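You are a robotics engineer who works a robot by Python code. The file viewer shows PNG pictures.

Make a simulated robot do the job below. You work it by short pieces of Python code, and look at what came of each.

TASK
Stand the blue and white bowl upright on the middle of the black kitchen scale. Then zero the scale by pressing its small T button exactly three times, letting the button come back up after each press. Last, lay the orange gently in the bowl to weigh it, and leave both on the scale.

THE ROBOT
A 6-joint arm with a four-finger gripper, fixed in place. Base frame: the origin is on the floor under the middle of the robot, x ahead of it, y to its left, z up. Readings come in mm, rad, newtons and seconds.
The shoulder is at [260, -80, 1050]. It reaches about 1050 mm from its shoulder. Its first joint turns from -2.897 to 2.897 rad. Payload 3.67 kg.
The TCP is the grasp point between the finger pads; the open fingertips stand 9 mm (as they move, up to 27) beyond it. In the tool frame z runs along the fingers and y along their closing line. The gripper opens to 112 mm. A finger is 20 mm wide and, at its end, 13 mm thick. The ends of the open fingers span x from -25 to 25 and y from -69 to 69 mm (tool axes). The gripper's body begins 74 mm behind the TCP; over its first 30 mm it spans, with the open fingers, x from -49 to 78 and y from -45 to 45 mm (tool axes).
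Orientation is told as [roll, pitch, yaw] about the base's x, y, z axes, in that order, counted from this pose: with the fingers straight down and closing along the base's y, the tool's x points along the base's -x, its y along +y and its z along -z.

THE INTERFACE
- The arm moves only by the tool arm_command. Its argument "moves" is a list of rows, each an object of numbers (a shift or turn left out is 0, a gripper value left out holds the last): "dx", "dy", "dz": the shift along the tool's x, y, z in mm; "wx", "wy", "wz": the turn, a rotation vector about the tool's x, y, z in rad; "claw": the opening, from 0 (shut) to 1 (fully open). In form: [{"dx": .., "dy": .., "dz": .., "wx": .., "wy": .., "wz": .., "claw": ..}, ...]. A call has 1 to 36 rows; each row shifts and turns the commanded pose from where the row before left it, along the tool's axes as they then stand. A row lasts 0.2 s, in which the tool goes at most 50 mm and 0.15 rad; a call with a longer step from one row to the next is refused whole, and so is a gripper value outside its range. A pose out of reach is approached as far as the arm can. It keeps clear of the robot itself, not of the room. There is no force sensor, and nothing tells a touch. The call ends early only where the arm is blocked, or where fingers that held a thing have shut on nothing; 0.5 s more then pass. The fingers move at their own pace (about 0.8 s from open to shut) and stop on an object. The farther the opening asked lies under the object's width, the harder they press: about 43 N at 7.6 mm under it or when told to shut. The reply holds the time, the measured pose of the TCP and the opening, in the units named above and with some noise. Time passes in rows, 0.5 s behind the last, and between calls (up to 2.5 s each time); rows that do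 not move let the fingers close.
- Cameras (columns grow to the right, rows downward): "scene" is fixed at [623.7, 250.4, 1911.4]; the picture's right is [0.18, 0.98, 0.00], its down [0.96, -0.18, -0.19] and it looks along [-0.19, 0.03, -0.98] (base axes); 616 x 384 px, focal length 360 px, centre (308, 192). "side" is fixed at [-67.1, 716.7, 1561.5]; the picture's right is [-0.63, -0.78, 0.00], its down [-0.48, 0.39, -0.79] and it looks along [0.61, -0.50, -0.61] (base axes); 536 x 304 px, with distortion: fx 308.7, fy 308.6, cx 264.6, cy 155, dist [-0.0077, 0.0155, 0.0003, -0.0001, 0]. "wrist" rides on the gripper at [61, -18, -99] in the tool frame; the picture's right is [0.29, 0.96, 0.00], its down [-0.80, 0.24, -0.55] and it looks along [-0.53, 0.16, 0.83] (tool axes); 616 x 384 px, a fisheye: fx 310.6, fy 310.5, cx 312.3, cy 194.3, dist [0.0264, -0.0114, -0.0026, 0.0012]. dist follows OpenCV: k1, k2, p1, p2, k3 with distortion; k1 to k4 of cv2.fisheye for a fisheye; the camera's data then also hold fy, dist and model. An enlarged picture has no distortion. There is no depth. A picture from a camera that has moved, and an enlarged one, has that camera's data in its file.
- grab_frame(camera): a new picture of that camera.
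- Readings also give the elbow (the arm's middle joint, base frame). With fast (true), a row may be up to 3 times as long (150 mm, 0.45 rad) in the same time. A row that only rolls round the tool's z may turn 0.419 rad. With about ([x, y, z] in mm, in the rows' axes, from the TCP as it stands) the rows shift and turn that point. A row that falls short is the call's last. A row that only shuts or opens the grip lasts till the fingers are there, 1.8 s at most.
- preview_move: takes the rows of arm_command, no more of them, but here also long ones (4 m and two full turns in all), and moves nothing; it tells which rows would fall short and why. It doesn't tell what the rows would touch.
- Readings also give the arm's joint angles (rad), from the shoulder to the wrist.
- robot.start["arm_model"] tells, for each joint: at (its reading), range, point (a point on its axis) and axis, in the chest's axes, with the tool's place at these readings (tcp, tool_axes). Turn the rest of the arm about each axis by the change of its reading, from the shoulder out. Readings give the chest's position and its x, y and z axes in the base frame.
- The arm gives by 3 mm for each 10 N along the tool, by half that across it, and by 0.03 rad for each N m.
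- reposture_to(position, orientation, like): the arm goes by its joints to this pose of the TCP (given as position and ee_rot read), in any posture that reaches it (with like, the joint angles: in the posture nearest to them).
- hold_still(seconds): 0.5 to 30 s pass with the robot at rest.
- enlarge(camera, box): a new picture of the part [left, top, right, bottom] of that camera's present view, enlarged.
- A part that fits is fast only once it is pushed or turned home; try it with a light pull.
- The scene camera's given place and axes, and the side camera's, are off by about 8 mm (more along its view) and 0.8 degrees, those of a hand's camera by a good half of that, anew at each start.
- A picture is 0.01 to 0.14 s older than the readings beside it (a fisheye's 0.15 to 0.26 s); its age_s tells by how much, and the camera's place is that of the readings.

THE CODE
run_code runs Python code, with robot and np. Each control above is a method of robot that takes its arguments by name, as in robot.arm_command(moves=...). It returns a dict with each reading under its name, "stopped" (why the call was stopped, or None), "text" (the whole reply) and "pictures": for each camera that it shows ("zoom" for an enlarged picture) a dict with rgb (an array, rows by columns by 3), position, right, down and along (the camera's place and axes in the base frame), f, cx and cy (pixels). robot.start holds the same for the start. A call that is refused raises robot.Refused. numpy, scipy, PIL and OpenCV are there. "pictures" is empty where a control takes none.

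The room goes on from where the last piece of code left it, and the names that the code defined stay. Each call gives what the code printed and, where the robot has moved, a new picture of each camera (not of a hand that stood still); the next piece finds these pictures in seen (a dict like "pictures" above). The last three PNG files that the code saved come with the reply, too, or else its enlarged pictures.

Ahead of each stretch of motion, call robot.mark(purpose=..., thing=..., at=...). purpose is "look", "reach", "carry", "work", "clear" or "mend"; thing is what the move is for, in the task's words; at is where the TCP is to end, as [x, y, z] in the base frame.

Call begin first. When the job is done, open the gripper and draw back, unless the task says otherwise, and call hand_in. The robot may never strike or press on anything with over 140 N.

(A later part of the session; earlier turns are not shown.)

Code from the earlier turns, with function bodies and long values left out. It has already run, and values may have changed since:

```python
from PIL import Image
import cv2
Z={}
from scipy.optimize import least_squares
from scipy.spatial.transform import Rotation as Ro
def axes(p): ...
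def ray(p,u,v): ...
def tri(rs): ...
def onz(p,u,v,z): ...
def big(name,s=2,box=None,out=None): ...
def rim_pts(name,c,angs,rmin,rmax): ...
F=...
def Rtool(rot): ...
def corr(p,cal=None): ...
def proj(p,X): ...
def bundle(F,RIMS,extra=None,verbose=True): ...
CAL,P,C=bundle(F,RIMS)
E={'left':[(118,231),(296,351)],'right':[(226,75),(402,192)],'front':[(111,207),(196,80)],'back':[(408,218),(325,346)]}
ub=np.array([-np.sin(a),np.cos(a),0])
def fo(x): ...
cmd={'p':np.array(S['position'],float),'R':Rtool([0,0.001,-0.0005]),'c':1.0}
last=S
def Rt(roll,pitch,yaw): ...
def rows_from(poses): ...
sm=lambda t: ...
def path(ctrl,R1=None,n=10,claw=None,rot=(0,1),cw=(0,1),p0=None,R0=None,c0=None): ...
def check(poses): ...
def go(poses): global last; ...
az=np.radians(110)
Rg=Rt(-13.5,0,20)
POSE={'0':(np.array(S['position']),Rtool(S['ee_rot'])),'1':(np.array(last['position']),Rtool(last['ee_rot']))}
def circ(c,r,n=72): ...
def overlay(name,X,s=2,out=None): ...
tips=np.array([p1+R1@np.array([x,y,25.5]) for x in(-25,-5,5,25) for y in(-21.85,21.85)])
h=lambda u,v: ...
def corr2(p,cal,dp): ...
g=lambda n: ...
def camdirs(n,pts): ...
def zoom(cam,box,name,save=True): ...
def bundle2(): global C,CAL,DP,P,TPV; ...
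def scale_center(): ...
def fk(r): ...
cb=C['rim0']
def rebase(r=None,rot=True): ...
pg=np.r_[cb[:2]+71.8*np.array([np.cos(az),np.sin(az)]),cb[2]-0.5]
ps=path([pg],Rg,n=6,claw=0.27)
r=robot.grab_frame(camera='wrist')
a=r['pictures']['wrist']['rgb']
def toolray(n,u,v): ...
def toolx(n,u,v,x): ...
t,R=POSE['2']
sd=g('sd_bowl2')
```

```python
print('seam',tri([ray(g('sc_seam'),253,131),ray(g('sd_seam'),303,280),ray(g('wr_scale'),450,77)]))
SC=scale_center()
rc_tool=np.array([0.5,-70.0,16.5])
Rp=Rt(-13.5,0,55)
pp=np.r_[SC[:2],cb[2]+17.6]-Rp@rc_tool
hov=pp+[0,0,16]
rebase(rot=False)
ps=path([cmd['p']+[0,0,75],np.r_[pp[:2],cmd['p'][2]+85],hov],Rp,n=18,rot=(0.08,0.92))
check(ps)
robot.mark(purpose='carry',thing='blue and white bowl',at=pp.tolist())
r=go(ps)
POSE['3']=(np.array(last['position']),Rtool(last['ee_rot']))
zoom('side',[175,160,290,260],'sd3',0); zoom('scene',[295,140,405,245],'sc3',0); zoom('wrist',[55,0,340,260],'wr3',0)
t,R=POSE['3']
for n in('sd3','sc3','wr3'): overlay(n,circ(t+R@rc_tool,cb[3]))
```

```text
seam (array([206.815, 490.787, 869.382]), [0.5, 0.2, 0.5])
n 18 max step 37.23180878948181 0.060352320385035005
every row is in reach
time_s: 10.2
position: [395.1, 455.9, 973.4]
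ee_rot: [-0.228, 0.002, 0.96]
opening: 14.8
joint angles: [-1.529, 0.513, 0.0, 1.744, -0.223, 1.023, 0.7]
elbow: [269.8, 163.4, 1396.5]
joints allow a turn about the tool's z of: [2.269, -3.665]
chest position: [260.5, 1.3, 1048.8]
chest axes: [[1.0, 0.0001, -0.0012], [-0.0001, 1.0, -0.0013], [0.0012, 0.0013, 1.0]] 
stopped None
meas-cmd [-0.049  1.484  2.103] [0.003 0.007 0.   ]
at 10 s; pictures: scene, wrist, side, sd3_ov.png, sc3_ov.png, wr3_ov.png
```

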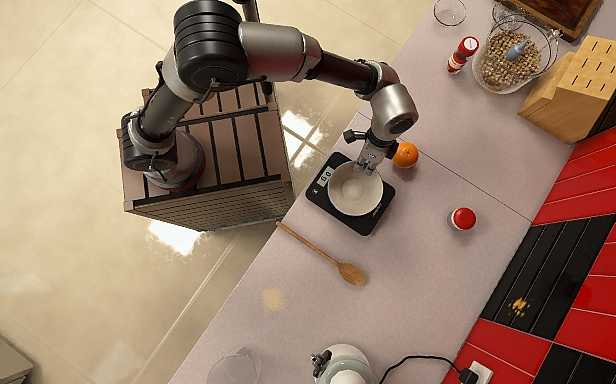

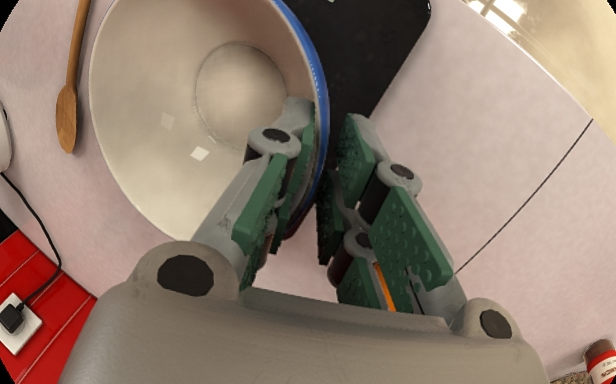

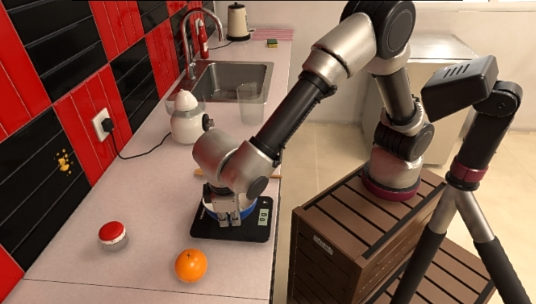

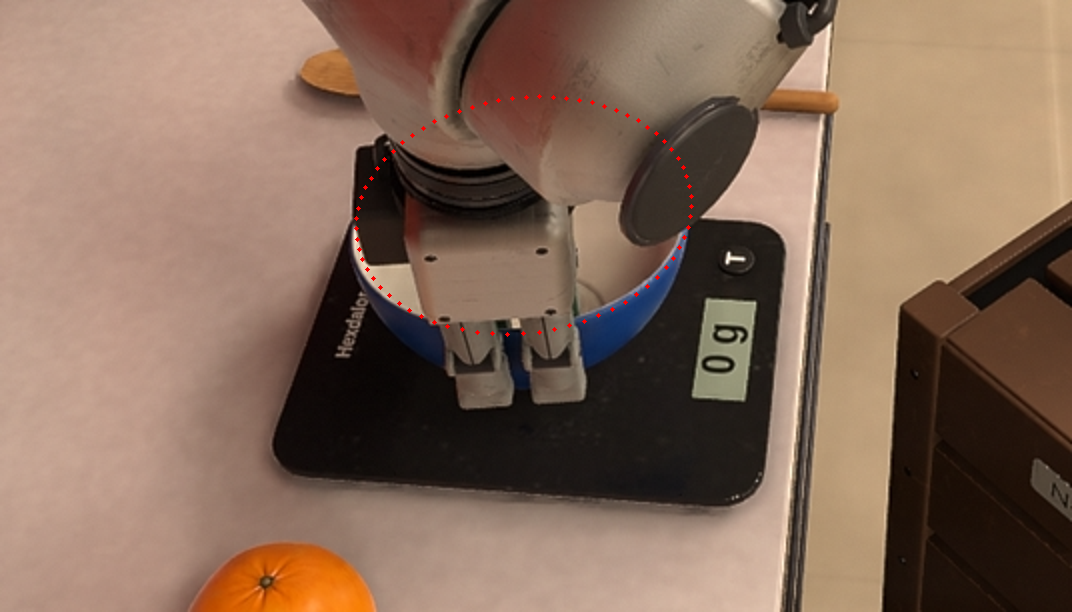

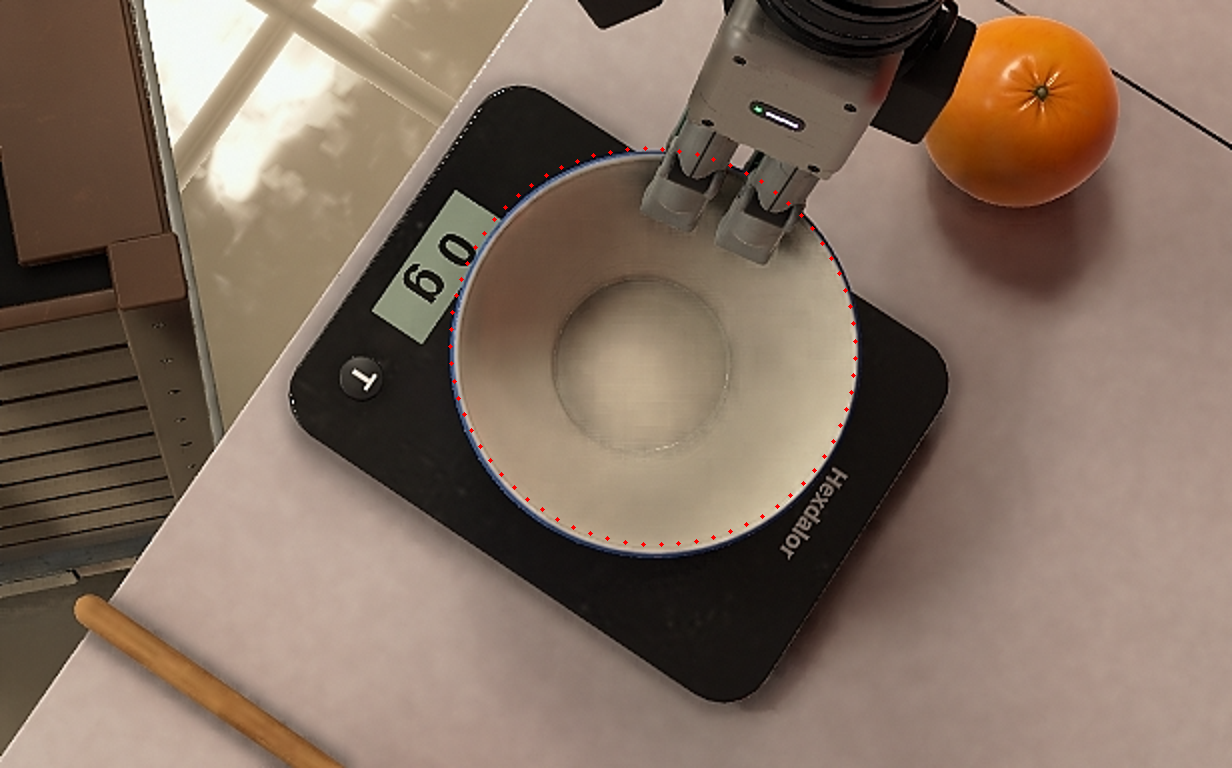

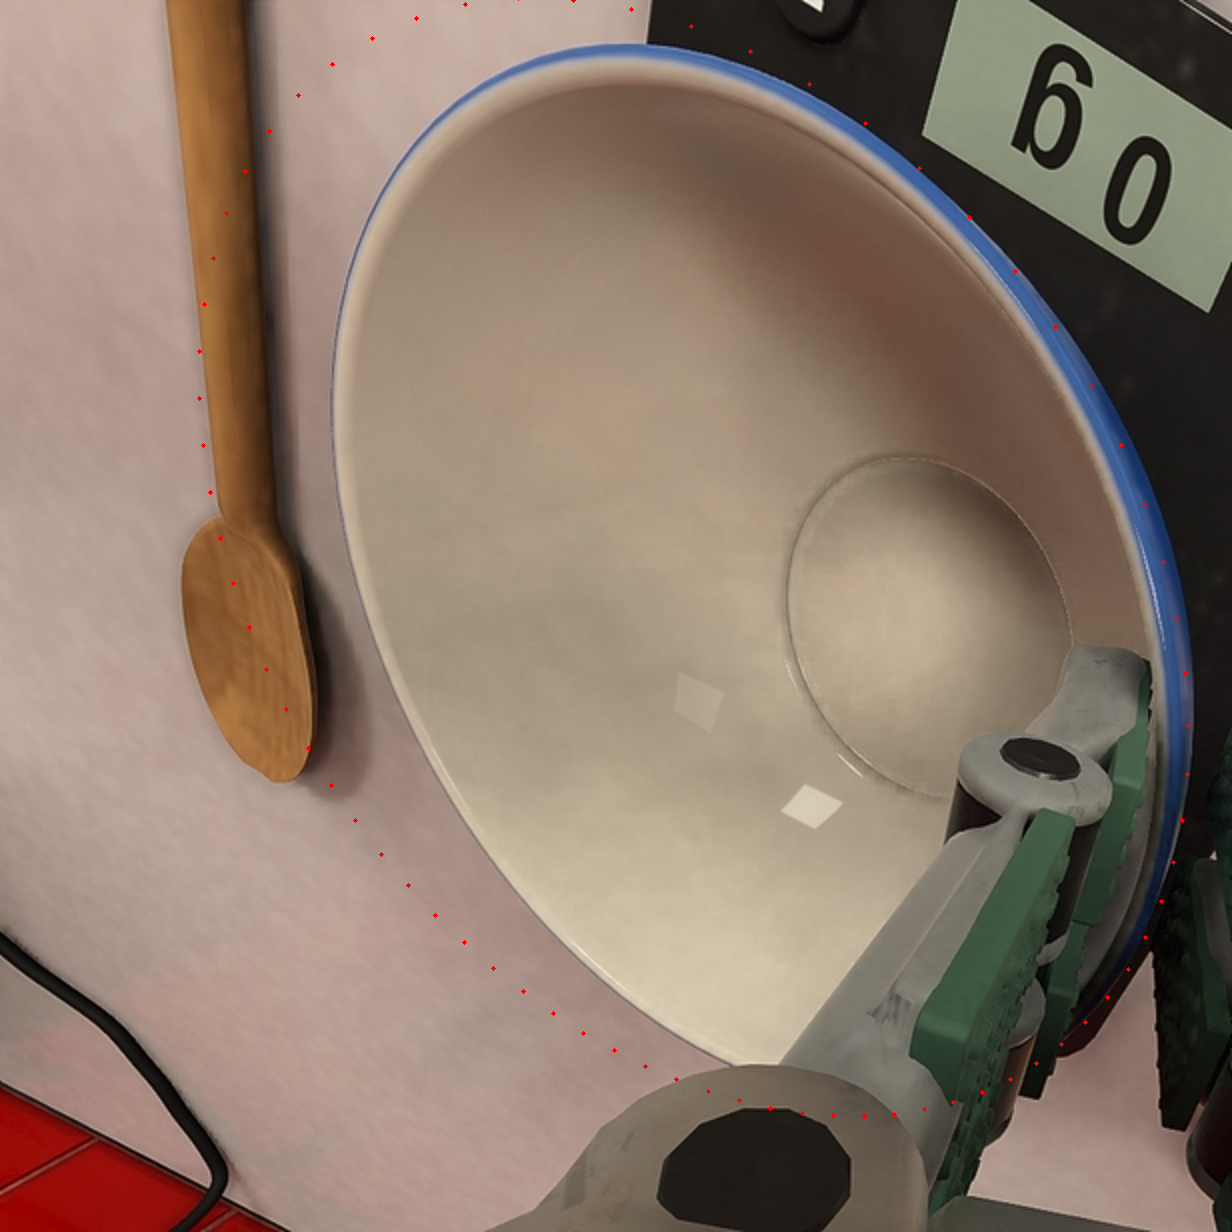

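```python
def fitbowl(obs,inner,x0):
    def res(x):
        n=np.array([x[3],x[4],1.]);n/=np.linalg.norm(n); r=[]
        for dat,c,rad in((obs,x[:3],cb[3]),(inner,x[:3]-59*n,34.4)):
            for nm,pts in dat.items():
                p=g(nm); W=camdirs(nm,pts)@axes(p).T; o=p['position']
                X=o+W*(((c-o)@n)/(W@n))[:,None]; r+=list(np.linalg.norm(X-c,axis=1)-rad)
        return r
    s=least_squares(res,x0); print('fit',s.x,np.std(s.fun)); return s.x
o3={'wr3':np.vstack([rim_pts('wr3',(380,280),np.r_[np.arange(-150,41,10)],170,330),[h(335,420),h(372,640),h(440,790),h(560,940),h(680,1034)]]),
    'sc3':rim_pts('sc3',(327,177),np.arange(20,250,12),85,110)}
i3={'wr3':np.array([h(788,600),h(905,459),h(1062,590),h(830,730)]),'sc3':np.array([h(555,368),h(645,278),h(731,365),h(645,453)])}
bx=fitbowl(o3,i3,np.r_[t+R@rc_tool,0,0])
nb=np.array([bx[3],bx[4],1]);nb/=np.linalg.norm(nb); print('tilt',np.degrees(np.arccos(nb[2])),'foot',bx[:3]-68*nb,'SC',SC)
fitbowl({'wr3':o3['wr3']},{'wr3':i3['wr3']},bx)
print(onz(g('wr3'),*h(922,134),887.8),P['d3'],onz(g('wr3'),*h(1209,312),887.8),P['d2'])
zoom('wrist',[230,0,400,70],'wr3_disp'); zoom('wrist',[550,80,616,160],'wr3_seam')
```

```text
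fit [455.937 415.813 964.256   0.117  -0.059] 0.45450937441833617
tilt 7.464753452622348 foot [448.046 419.784 896.832] SC [453.773 412.756 887.805]
fit [456.376 414.823 963.396   0.112  -0.065] 0.32829092339235455
[420.935 338.965 887.8  ] [421.814 339.236 887.817] [378.992 380.87  887.8  ] [379.294 381.859 887.805]
at 10 s; pictures: wr3_disp.png, wr3_seam.png
```

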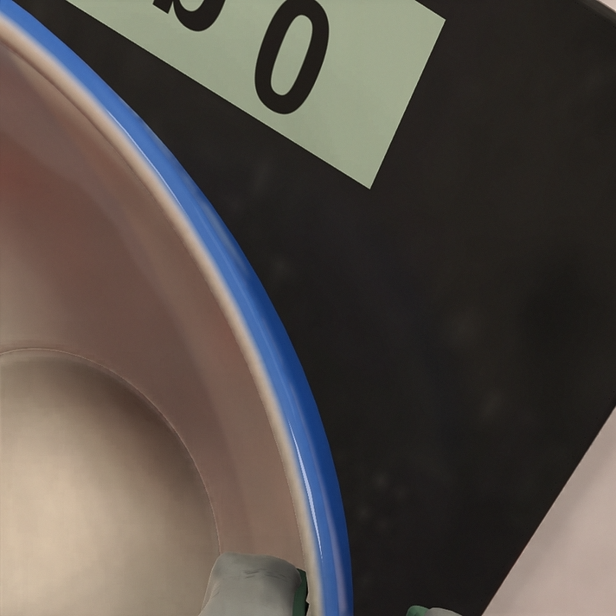

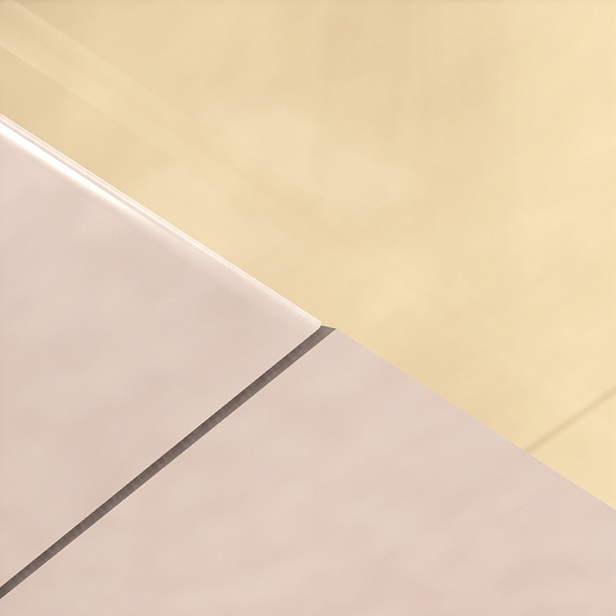

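```python
F['d3'].append(('wr3',*h(922,134))); F['d2'].append(('wr3_disp',370.5,188.5)); F['d1'].append(('wr3_disp',445,19))
F['seam']=[('sc_seam',253,131),('sd_seam',303,280),('wr_scale',450,77),('wr3_seam',327,327)]
bundle2(); SC=scale_center(); print(SC)
bx=fitbowl(o3,i3,bx); nb=np.array([bx[3],bx[4],1]);nb/=np.linalg.norm(nb)
foot=bx[:3]-68*nb
w=np.cross(nb,[0,0,1.]); Q=Ro.from_rotvec(w/np.linalg.norm(w)*np.arccos(nb[2])).as_matrix()
rebase()
pp=SC+[0,0,-0.7]+Q@(cmd['p']-foot); Rp2=Q@cmd['R']
print(pp,cmd['p'])
# ease the foot sideways and level first, then straight down
ps=[];n=6
for i in range(1,n+1):
    a=sm(i/4); b=sm(i/n); Qi=Ro.from_rotvec(Ro.from_matrix(Q).as_rotvec()*a).as_matrix()
    f=np.r_[foot[:2]+(SC[:2]-foot[:2])*a,foot[2]+(SC[2]-0.7-foot[2])*b]
    ps.append((f+Qi@(cmd['p']-foot),Qi@cmd['R'],None))
robot.mark(purpose='carry',thing='blue and white bowl',at=pp.tolist())
r=go(ps)
POSE['4']=(np.array(last['position']),Rtool(last['ee_rot']))
zoom('side',[175,160,290,260],'sd4',0); zoom('scene',[295,140,405,245],'sc4',0); zoom('wrist',[55,0,340,260],'wr4',0)
for n in('sd4','sc4','wr4'): overlay(n,circ(SC+[0,0,68],cb[3]))
```

```text
cost 33.6225473861965 [('side', 2.2), ('wrist', 2.0), ('0', 2.4), (('wr1_f', [-24.7, 22.6, 26.7]), 2.4)]
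('c', 'scene') [ 3.13  -4.13   3.189 -0.001  0.001  0.002] [3.5 3.2 1.9 0. ]
('c', 'side') [ 2.154  2.807 -2.354  0.005 -0.002  0.015] [2.  1.8 1.8 0. ]
('c', 'wrist') [-1.624  1.406 -6.157  0.002  0.001 -0.005] [0.3 0.4 0.6 0. ]
('d', '0') [ 0.046 -0.539 -0.36  -0.004 -0.001  0.   ] [0.4 0.4 0.4 0. ]
('d', '1') [0.02  0.271 0.052 0.002 0.001 0.   ] [0.4 0.4 0.4 0. ]
('d', '2') [-0.  0. -0.  0. -0.  0.] [0.5 0.5 0.5 0. ]
('d', '3') [ 0.014  0.224  0.331  0.     0.    -0.001] [0.4 0.5 0.5 0. ]
('p', 'T') [431.1 312.7 889.6] [0.6 0.5 1.1]
('p', 'd1') [362.4 364.1 886.9] [0.6 0.6 1. ]
('p', 'd2') [379.2 381.1 886.9] [0.6 0.6 1. ]
('p', 'd3') [421.6 338.6 886.9] [0.6 0.5 0.9]
('p', 'd4') [404.8 321.6 886.9] [0.6 0.5 1. ]
('p', 'stem') [379.1 586.5 938.7] [0.8 0.9 1.1]
('p', 'seam') [206.7 489.7 868. ] [0.8 0.8 1.2]
('r', 'rim0') [700.7 109.3 937.9  73.5] [0.8 0.7 0.9 0.2]
('t', 'base') [ 27.1  27.7 -78. ] [0.6 0.3 0.6]
('t', 'k0') [ 27.   68.4 -40.9] [0.5 0.5 0.7]
('t', 'k1') [ 26.6  35.3 -23.1] [0.5 0.4 0.9]
[453.688 412.043 886.909]
fit [455.988 415.407 964.444   0.115  -0.063] 0.32375311716829114
[392.32  452.797 953.594] [395.1 455.9 973.4]
time_s: 11.5
position: [392.8, 453.6, 954.3]
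ee_rot: [-0.365, -0.012, 0.958]
opening: 14.8
joint angles: [-1.578, 0.564, 0.0, 1.758, -0.351, 1.056, 0.833]
elbow: [258.5, 180.0, 1385.9]
joints allow a turn about the tool's z of: [2.094, -3.84]
chest position: [260.4, 1.2, 1048.9]
chest axes: [[1.0, 0.0, -0.001], [0.0, 1.0, -0.0012], [0.001, 0.0012, 1.0]] 
stopped None
meas-cmd [0.48  0.803 0.706] [-0.005 -0.005 -0.003]
at 12 s; pictures: scene, wrist, side, sd4_ov.png, sc4_ov.png, wr4_ov.png
```

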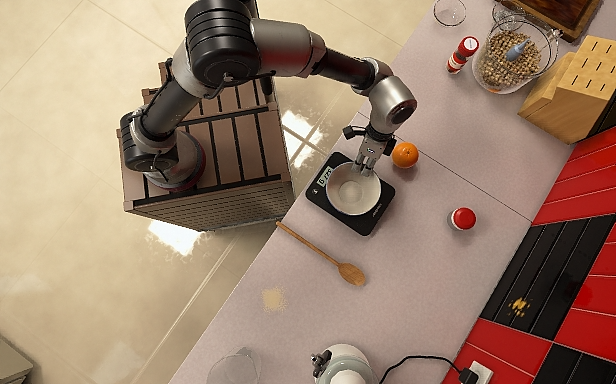

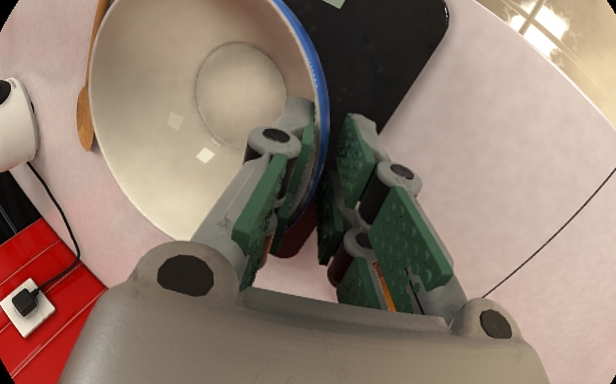

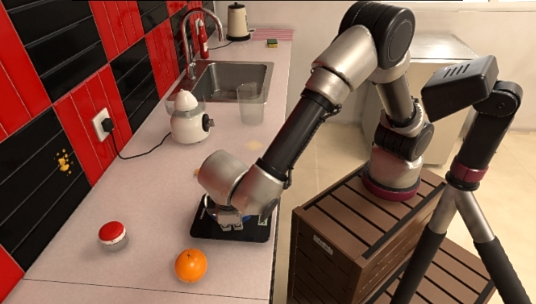

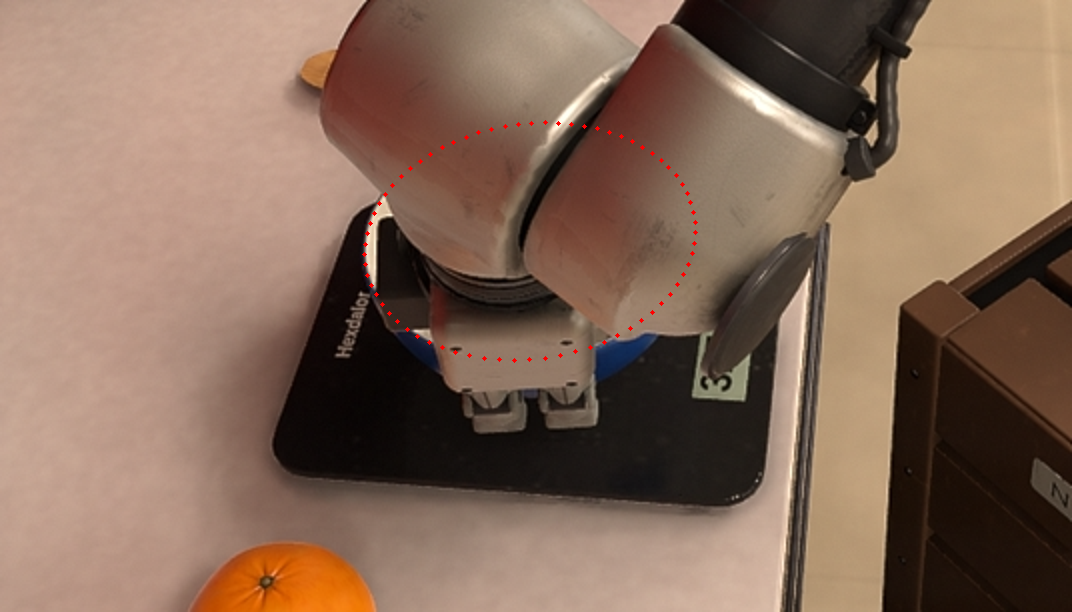

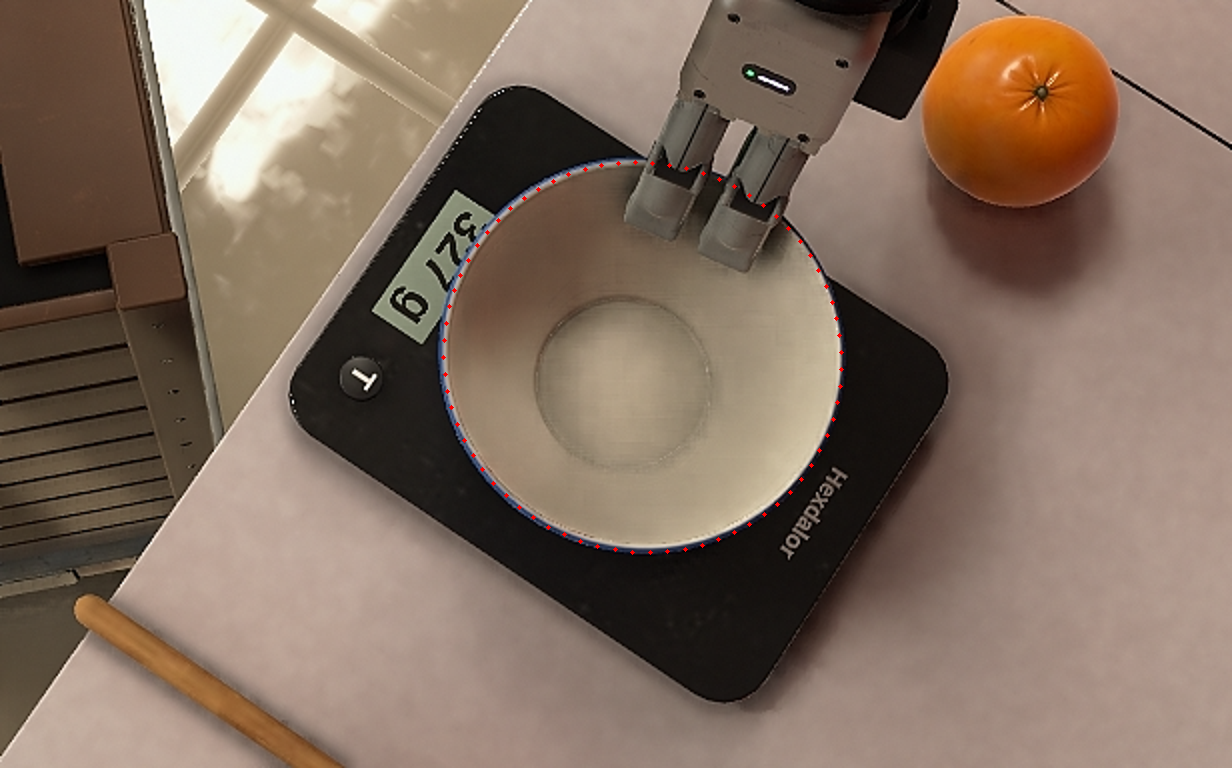

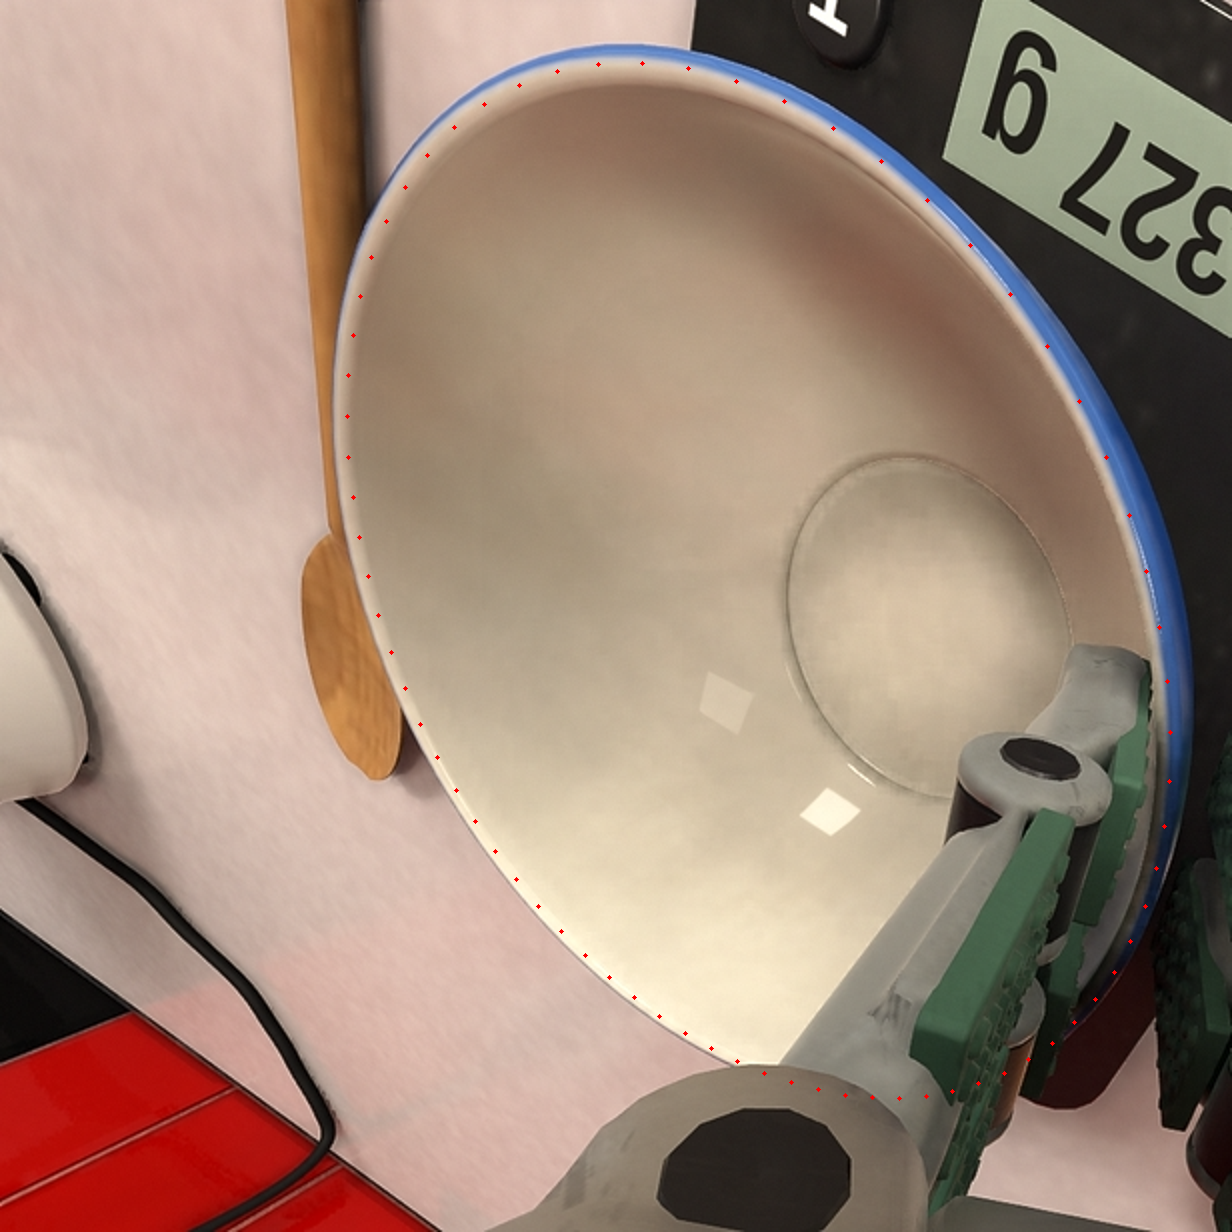

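```python
rebase()
Tb=P['T'].copy()
Rb=Rt(0,0,77)
TIP=25.2
def press_pose(hgt): return Tb+15*Rb[:,0]+[0,0,TIP+hgt]
hov=press_pose(12)
p0=cmd['p'].copy(); R0=cmd['R'].copy()
ps=path([p0-62*R0[:,2],np.r_[hov[:2],1015],hov],Rb,n=16,claw=0.0,c0=0.33,rot=(0.12,0.75),cw=(0.3,0.55))
def clear(ps,c0):
    out=[];rim=circ(SC+[0,0,66],73.5,180)
    for q,Q,c in ps:
        o=56*c; L=(rim-q)@Q
        d=np.c_[np.maximum(np.abs(L[:,0])-27,0),np.maximum(np.abs(np.abs(L[:,1])-(o+8))-8,0),np.maximum(L[:,2]-27,0)]
        out.append(round(float(np.linalg.norm(d,axis=1).min()),1))
    return out
cl=clear(ps,0.33); print(cl); check(ps)
assert min(cl)>8
robot.mark(purpose='clear',thing='blue and white bowl',at=p0.tolist())
go([(p0,R0,0.33)])
robot.mark(purpose='reach',thing='T button',at=press_pose(0).tolist())
r=go(ps)
POSE['5']=(np.array(last['position']),Rtool(last['ee_rot']))
zoom('side',[235,178,290,230],'sd5',0); zoom('scene',[295,140,405,245],'sc5',0); zoom('wrist',[240,60,440,260],'wr5',0)
t,R=POSE['5']
tips=np.array([t+R@np.array([x,y,TIP]) for x in(-25,-5,5,25) for y in(-13,0,13)])
for n in('sd5','sc5','wr5'): overlay(n,np.vstack([circ(SC+[0,0,68],cb[3]),circ(Tb,8.5,12),tips]))
```

```text
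[12.4, 12.7, 14.1, 13.7, 19.9, 24.0, 28.6, 30.7, 27.6, 18.2, 5.4, 11.4, 14.8, 16.1, 16.4, 16.4]
n 16 max step 23.868269203681088 0.07865581031306365
every row is in reach
Traceback (most recent call last):
  File "code19", line 18, in <module>
    assert min(cl)>8
           ^^^^^^^^^
AssertionError
at 12 s; pictures: scene, wrist, side
```

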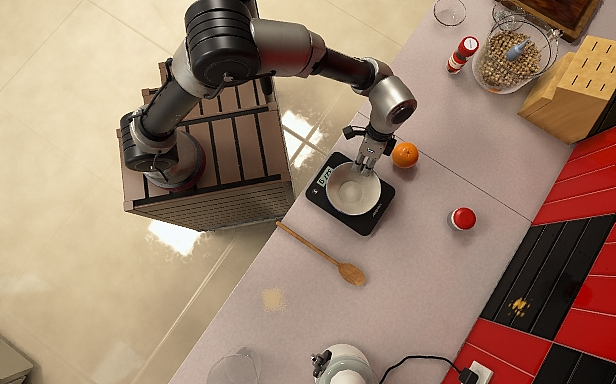

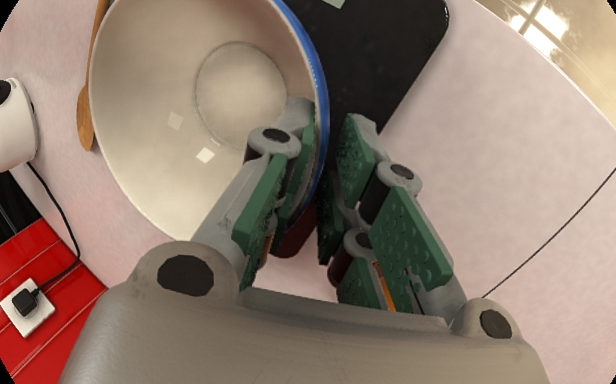

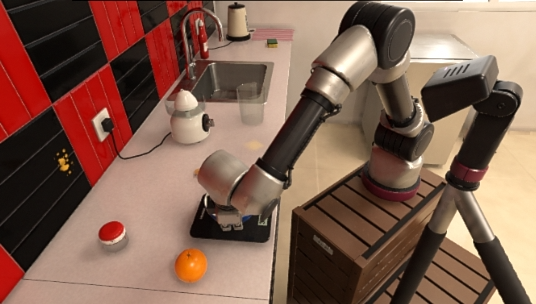

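```python
ps=path([p0-62*R0[:,2],np.r_[hov[:2],1032]+6*Rb[:,0],hov],Rb,n=15,claw=0.0,c0=0.33,rot=(0.12,0.7),cw=(0.28,0.5))
cl=clear(ps,0.33); print(cl); check(ps)
assert min(cl)>10
robot.mark(purpose='clear',thing='blue and white bowl',at=p0.tolist())
go([(p0,R0,0.33)])
robot.mark(purpose='reach',thing='T button',at=press_pose(0).tolist())
r=go(ps)
POSE['5']=(np.array(last['position']),Rtool(last['ee_rot']))
zoom('side',[235,178,290,230],'sd5',0); zoom('scene',[295,140,405,245],'sc5',0); zoom('wrist',[240,60,440,260],'wr5',0)
t,R=POSE['5']
tips=np.array([t+R@np.array([x,y,TIP]) for x in(-25,-5,5,25) for y in(-13,0,13)])
for n in('sd5','sc5','wr5'): overlay(n,np.vstack([circ(SC+[0,0,68],cb[3]),circ(Tb,8.5,12),tips]))
```

```text
[12.4, 12.9, 13.4, 16.7, 25.6, 32.7, 39.7, 40.4, 32.4, 16.5, 13.7, 16.4, 16.8, 16.6, 16.4]
n 15 max step 27.118409735950486 0.09147366378296991
every row is in reach
time_s: 12.5
position: [391.5, 453.3, 952.2]
ee_rot: [-0.364, -0.016, 0.957]
opening: 36.8
joint angles: [-1.578, 0.564, 0.0, 1.765, -0.353, 1.045, 0.838]
elbow: [258.5, 180.0, 1385.9]
joints allow a turn about the tool's z of: [2.094, -3.84]
chest position: [260.4, 1.3, 1048.9]
chest axes: [[1.0, 0.0, -0.0011], [0.0, 1.0, -0.0012], [0.0011, 0.0012, 1.0]] 
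stopped None
meas-cmd [-1.3 -0.3 -2.1] [ 0.004 -0.001 -0.001]
time_s: 15.8
position: [428.3, 298.1, 924.0]
ee_rot: [0.0, 0.003, 1.342]
opening: 0.0
joint angles: [-1.321, 0.283, 0.0, 2.243, 0.002, 0.614, -0.021]
elbow: [298.3, 70.7, 1446.6]
joints allow a turn about the tool's z of: [2.967, -2.967]
chest position: [262.1, 1.3, 1048.3]
chest axes: [[1.0, -0.0001, -0.0012], [0.0001, 1.0, -0.0007], [0.0012, 0.0007, 1.0]] 
stopped None
meas-cmd [ 0.563  0.04  -2.788] [-0.003  0.001 -0.002]
at 16 s; pictures: scene, wrist, side, sd5_ov.png, sc5_ov.png, wr5_ov.png
```

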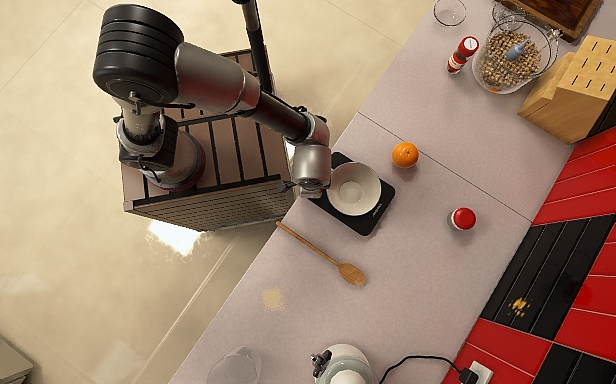

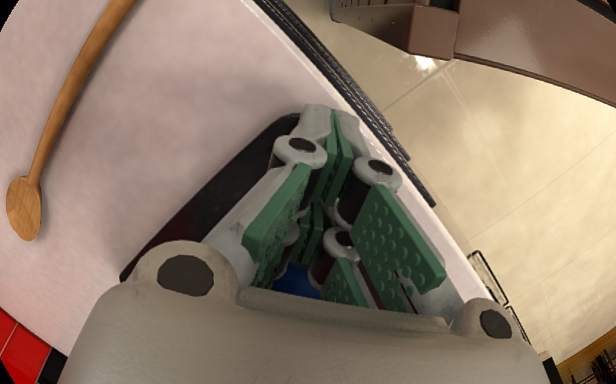

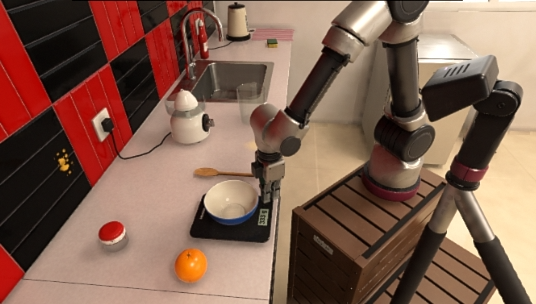

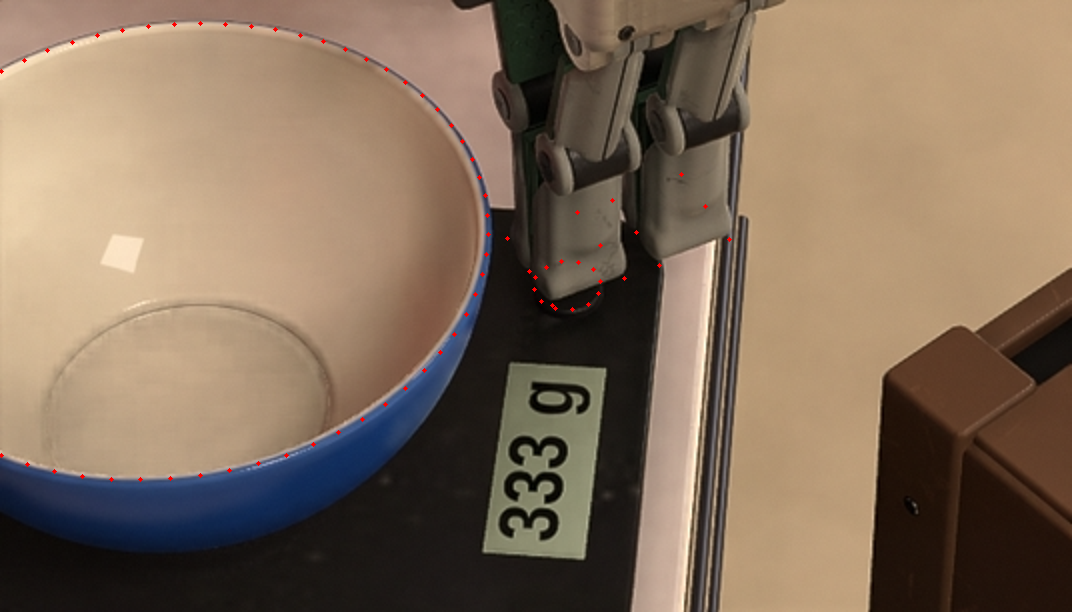

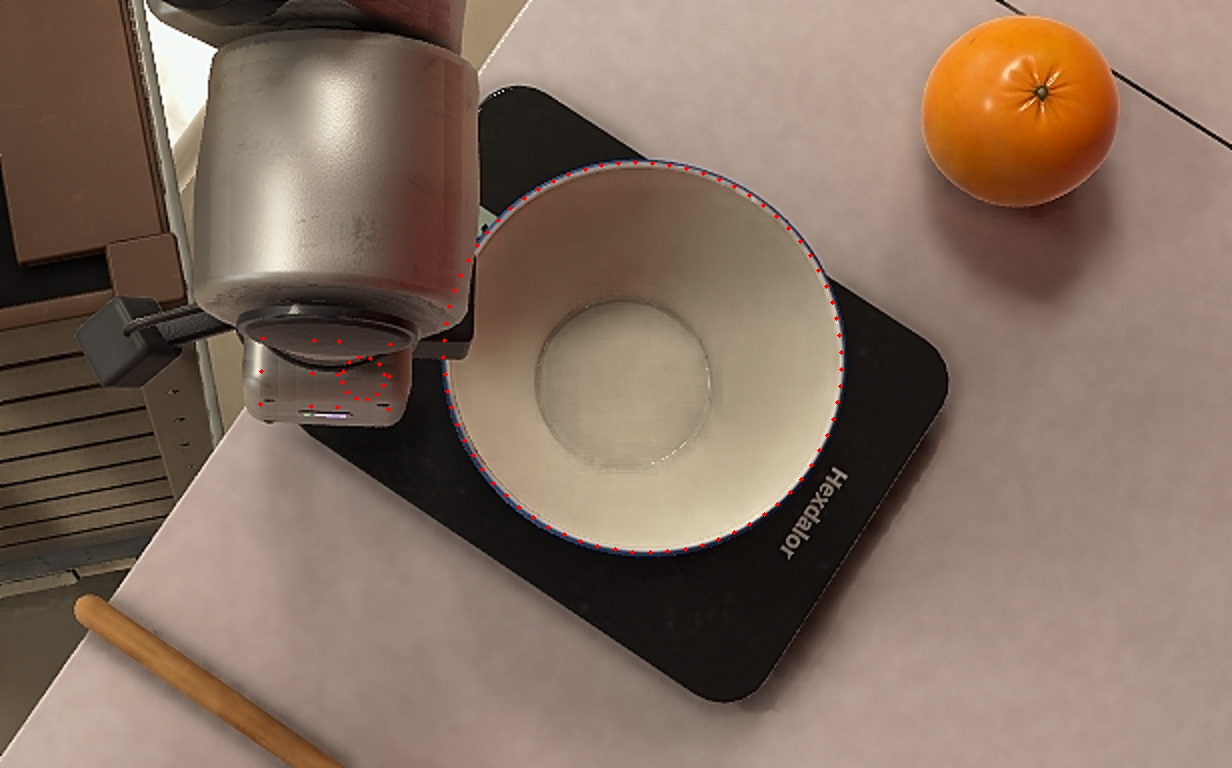

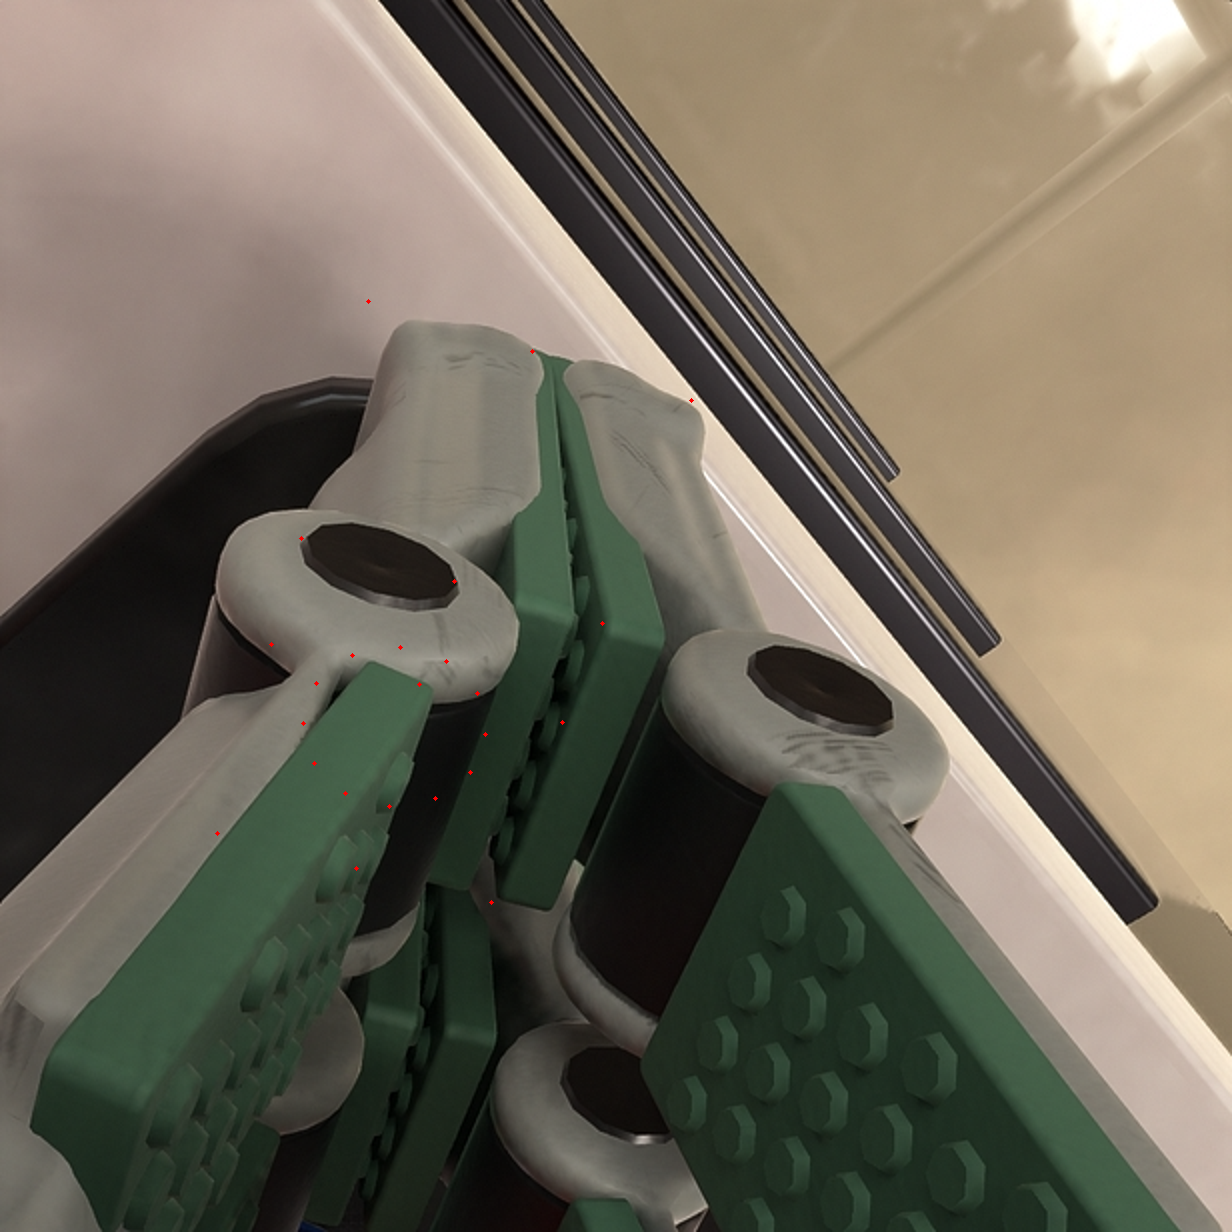

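```python
print('left edge b',[onz(g('wr5'),*h(u,v),886.4)@ub for u,v in[(0,617),(200,436)]],[onz(g('sc_scale'),u,v,886.4)@ub for u,v in E['left']])
print('fk',fk(last)[0]+[1.45,.9,-1.3],last['position'])
rebase()
down=press_pose(-4.2); up=press_pose(7)
robot.mark(purpose='work',thing='T button',at=down.tolist())
r=go(path([down],Rb,n=4))
print('fk',fk(last)[0]+[1.45,.9,-1.3],down)
POSE['6']=(np.array(last['position']),Rtool(last['ee_rot']))
zoom('side',[235,178,290,230],'sd6',0); zoom('wrist',[240,60,440,260],'wr6',0)
big('sd6');big('wr6')
```

```text
left edge b [np.float64(-114.7841684026035), np.float64(-114.8702729738063)] [np.float64(-113.36186913081113), np.float64(-113.76576646831401)]
fk [429.557 299.247 923.37 ] [428.3, 298.1, 924.0]
time_s: 16.8
position: [426.1, 298.1, 914.2]
ee_rot: [0.003, -0.01, 1.35]
opening: 0.0
joint angles: [-1.321, 0.302, 0.0, 2.257, 0.005, 0.574, -0.033]
elbow: [302.4, 75.1, 1443.9]
joints allow a turn about the tool's z of: [2.967, -2.967]
chest position: [262.0, 1.1, 1048.4]
chest axes: [[1.0, 0.0, -0.0011], [0.0, 1.0, -0.0005], [0.0011, 0.0005, 1.0]] 
stopped None
meas-cmd [-1.637  0.04   3.612] [0.01  0.001 0.006]
fk [428.951 298.664 912.307] [427.737 298.06  910.588]
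at 17 s; pictures: scene, wrist, side, sd6_big.png, wr6_big.png
```

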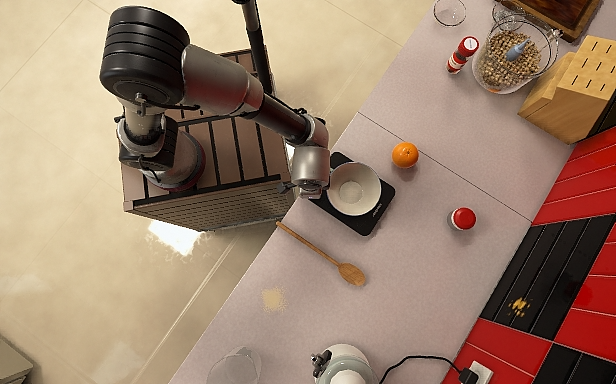

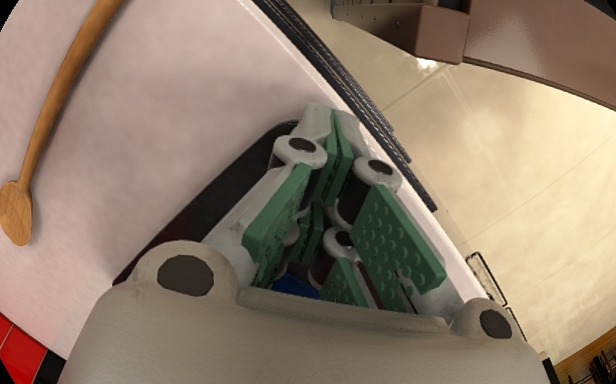

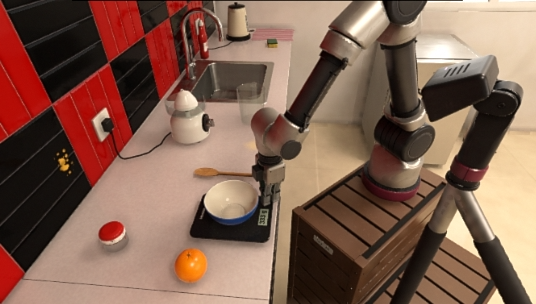

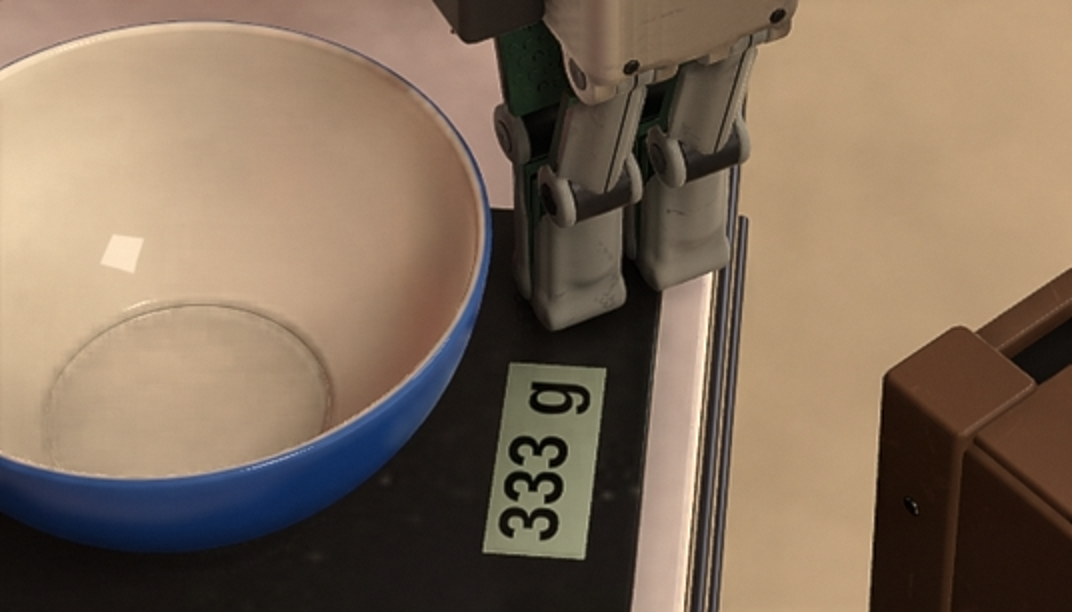

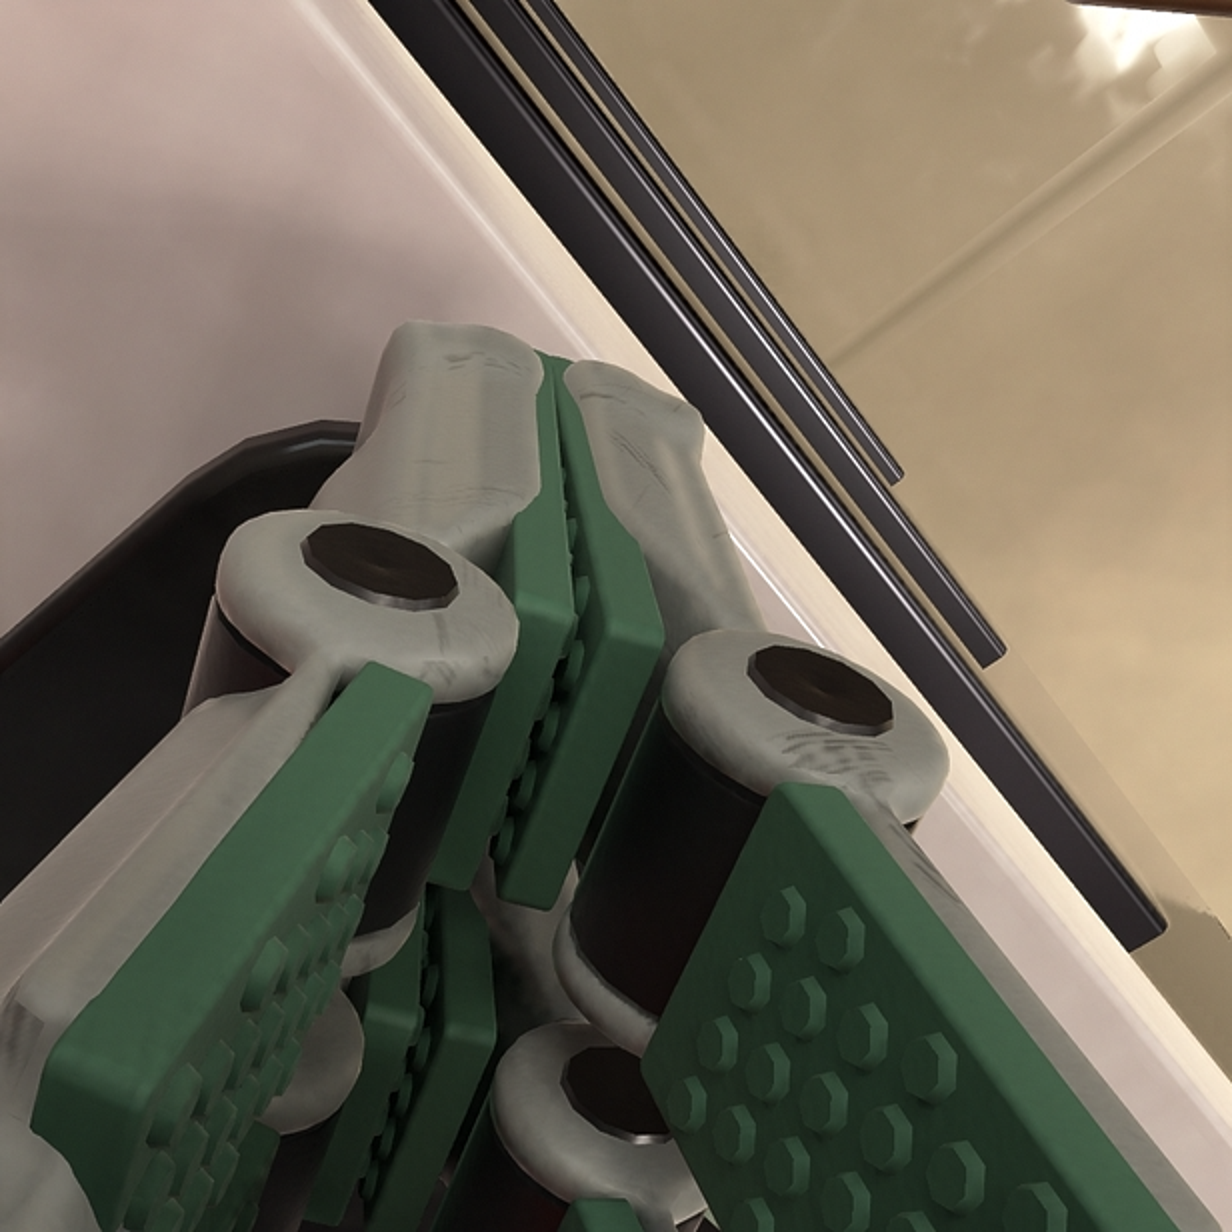

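```python
zoom('side',[235,178,290,230],'sd6b',0)
def shift(a,b,box):
    l,t_,r_,b_=box; A=cv2.cvtColor(Z[a]['rgb'],cv2.COLOR_RGB2GRAY).astype(np.float32); B=cv2.cvtColor(Z[b]['rgb'],cv2.COLOR_RGB2GRAY).astype(np.float32)
    m=cv2.matchTemplate(B,A[t_:b_,l:r_],cv2.TM_CCOEFF_NORMED); _,mx,_,(x,y)=cv2.minMaxLoc(m)
    sx=(m[y,x-1]-m[y,x+1])/(2*(m[y,x-1]-2*m[y,x]+m[y,x+1])); sy=(m[y-1,x]-m[y+1,x])/(2*(m[y-1,x]-2*m[y,x]+m[y+1,x]))
    return np.array([x+sx-l,y+sy-t_,mx])
print('finger',shift('sd5','sd6',(268,70,315,140)),'other',shift('sd5','sd6',(325,50,362,120)),'display',shift('sd5','sd6',(235,175,310,285)),'later',shift('sd6','sd6b',(268,85,315,155)))
X=Tb+[0,0,15]; print([ (proj(g('sd5'),X+d)-proj(g('sd5'),X))[0] for d in np.eye(3)])
for k in '56':
    print(k,POSE[k][0])
print([onz(g('wr5'),*h(u,v),886.4) for u,v in[(333,377),(258,395)]],[onz(g('wr6'),*h(u,v),886.4) for u,v in[(322,420),(243,439)]])
im=Z['sd6b']['rgb'][110:200,235:385].astype(float); Image.fromarray((255*(im/255)**0.5).astype(np.uint8)).resize((1200,720),Image.BICUBIC).save('tip.png'); big('sd6b',1)
```

```text
finger [ 0.619 15.898  0.931] other [ 0.476 16.023  0.97 ] display [0.002 0.007 0.999] later [-0.001  0.001  0.999]
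[array([-1.269, -1.096]), array([-1.538,  0.929]), array([-0.025, -1.413])]
5 [428.3 298.1 924. ]
6 [426.1 298.1 914.2]
[array([438.116, 280.929, 886.4  ]), array([444.391, 282.912, 886.4  ])] [array([438.977, 280.791, 886.4  ]), array([445.192, 282.841, 886.4  ])]
at 17 s; pictures: tip.png, sd6b_big.png
```

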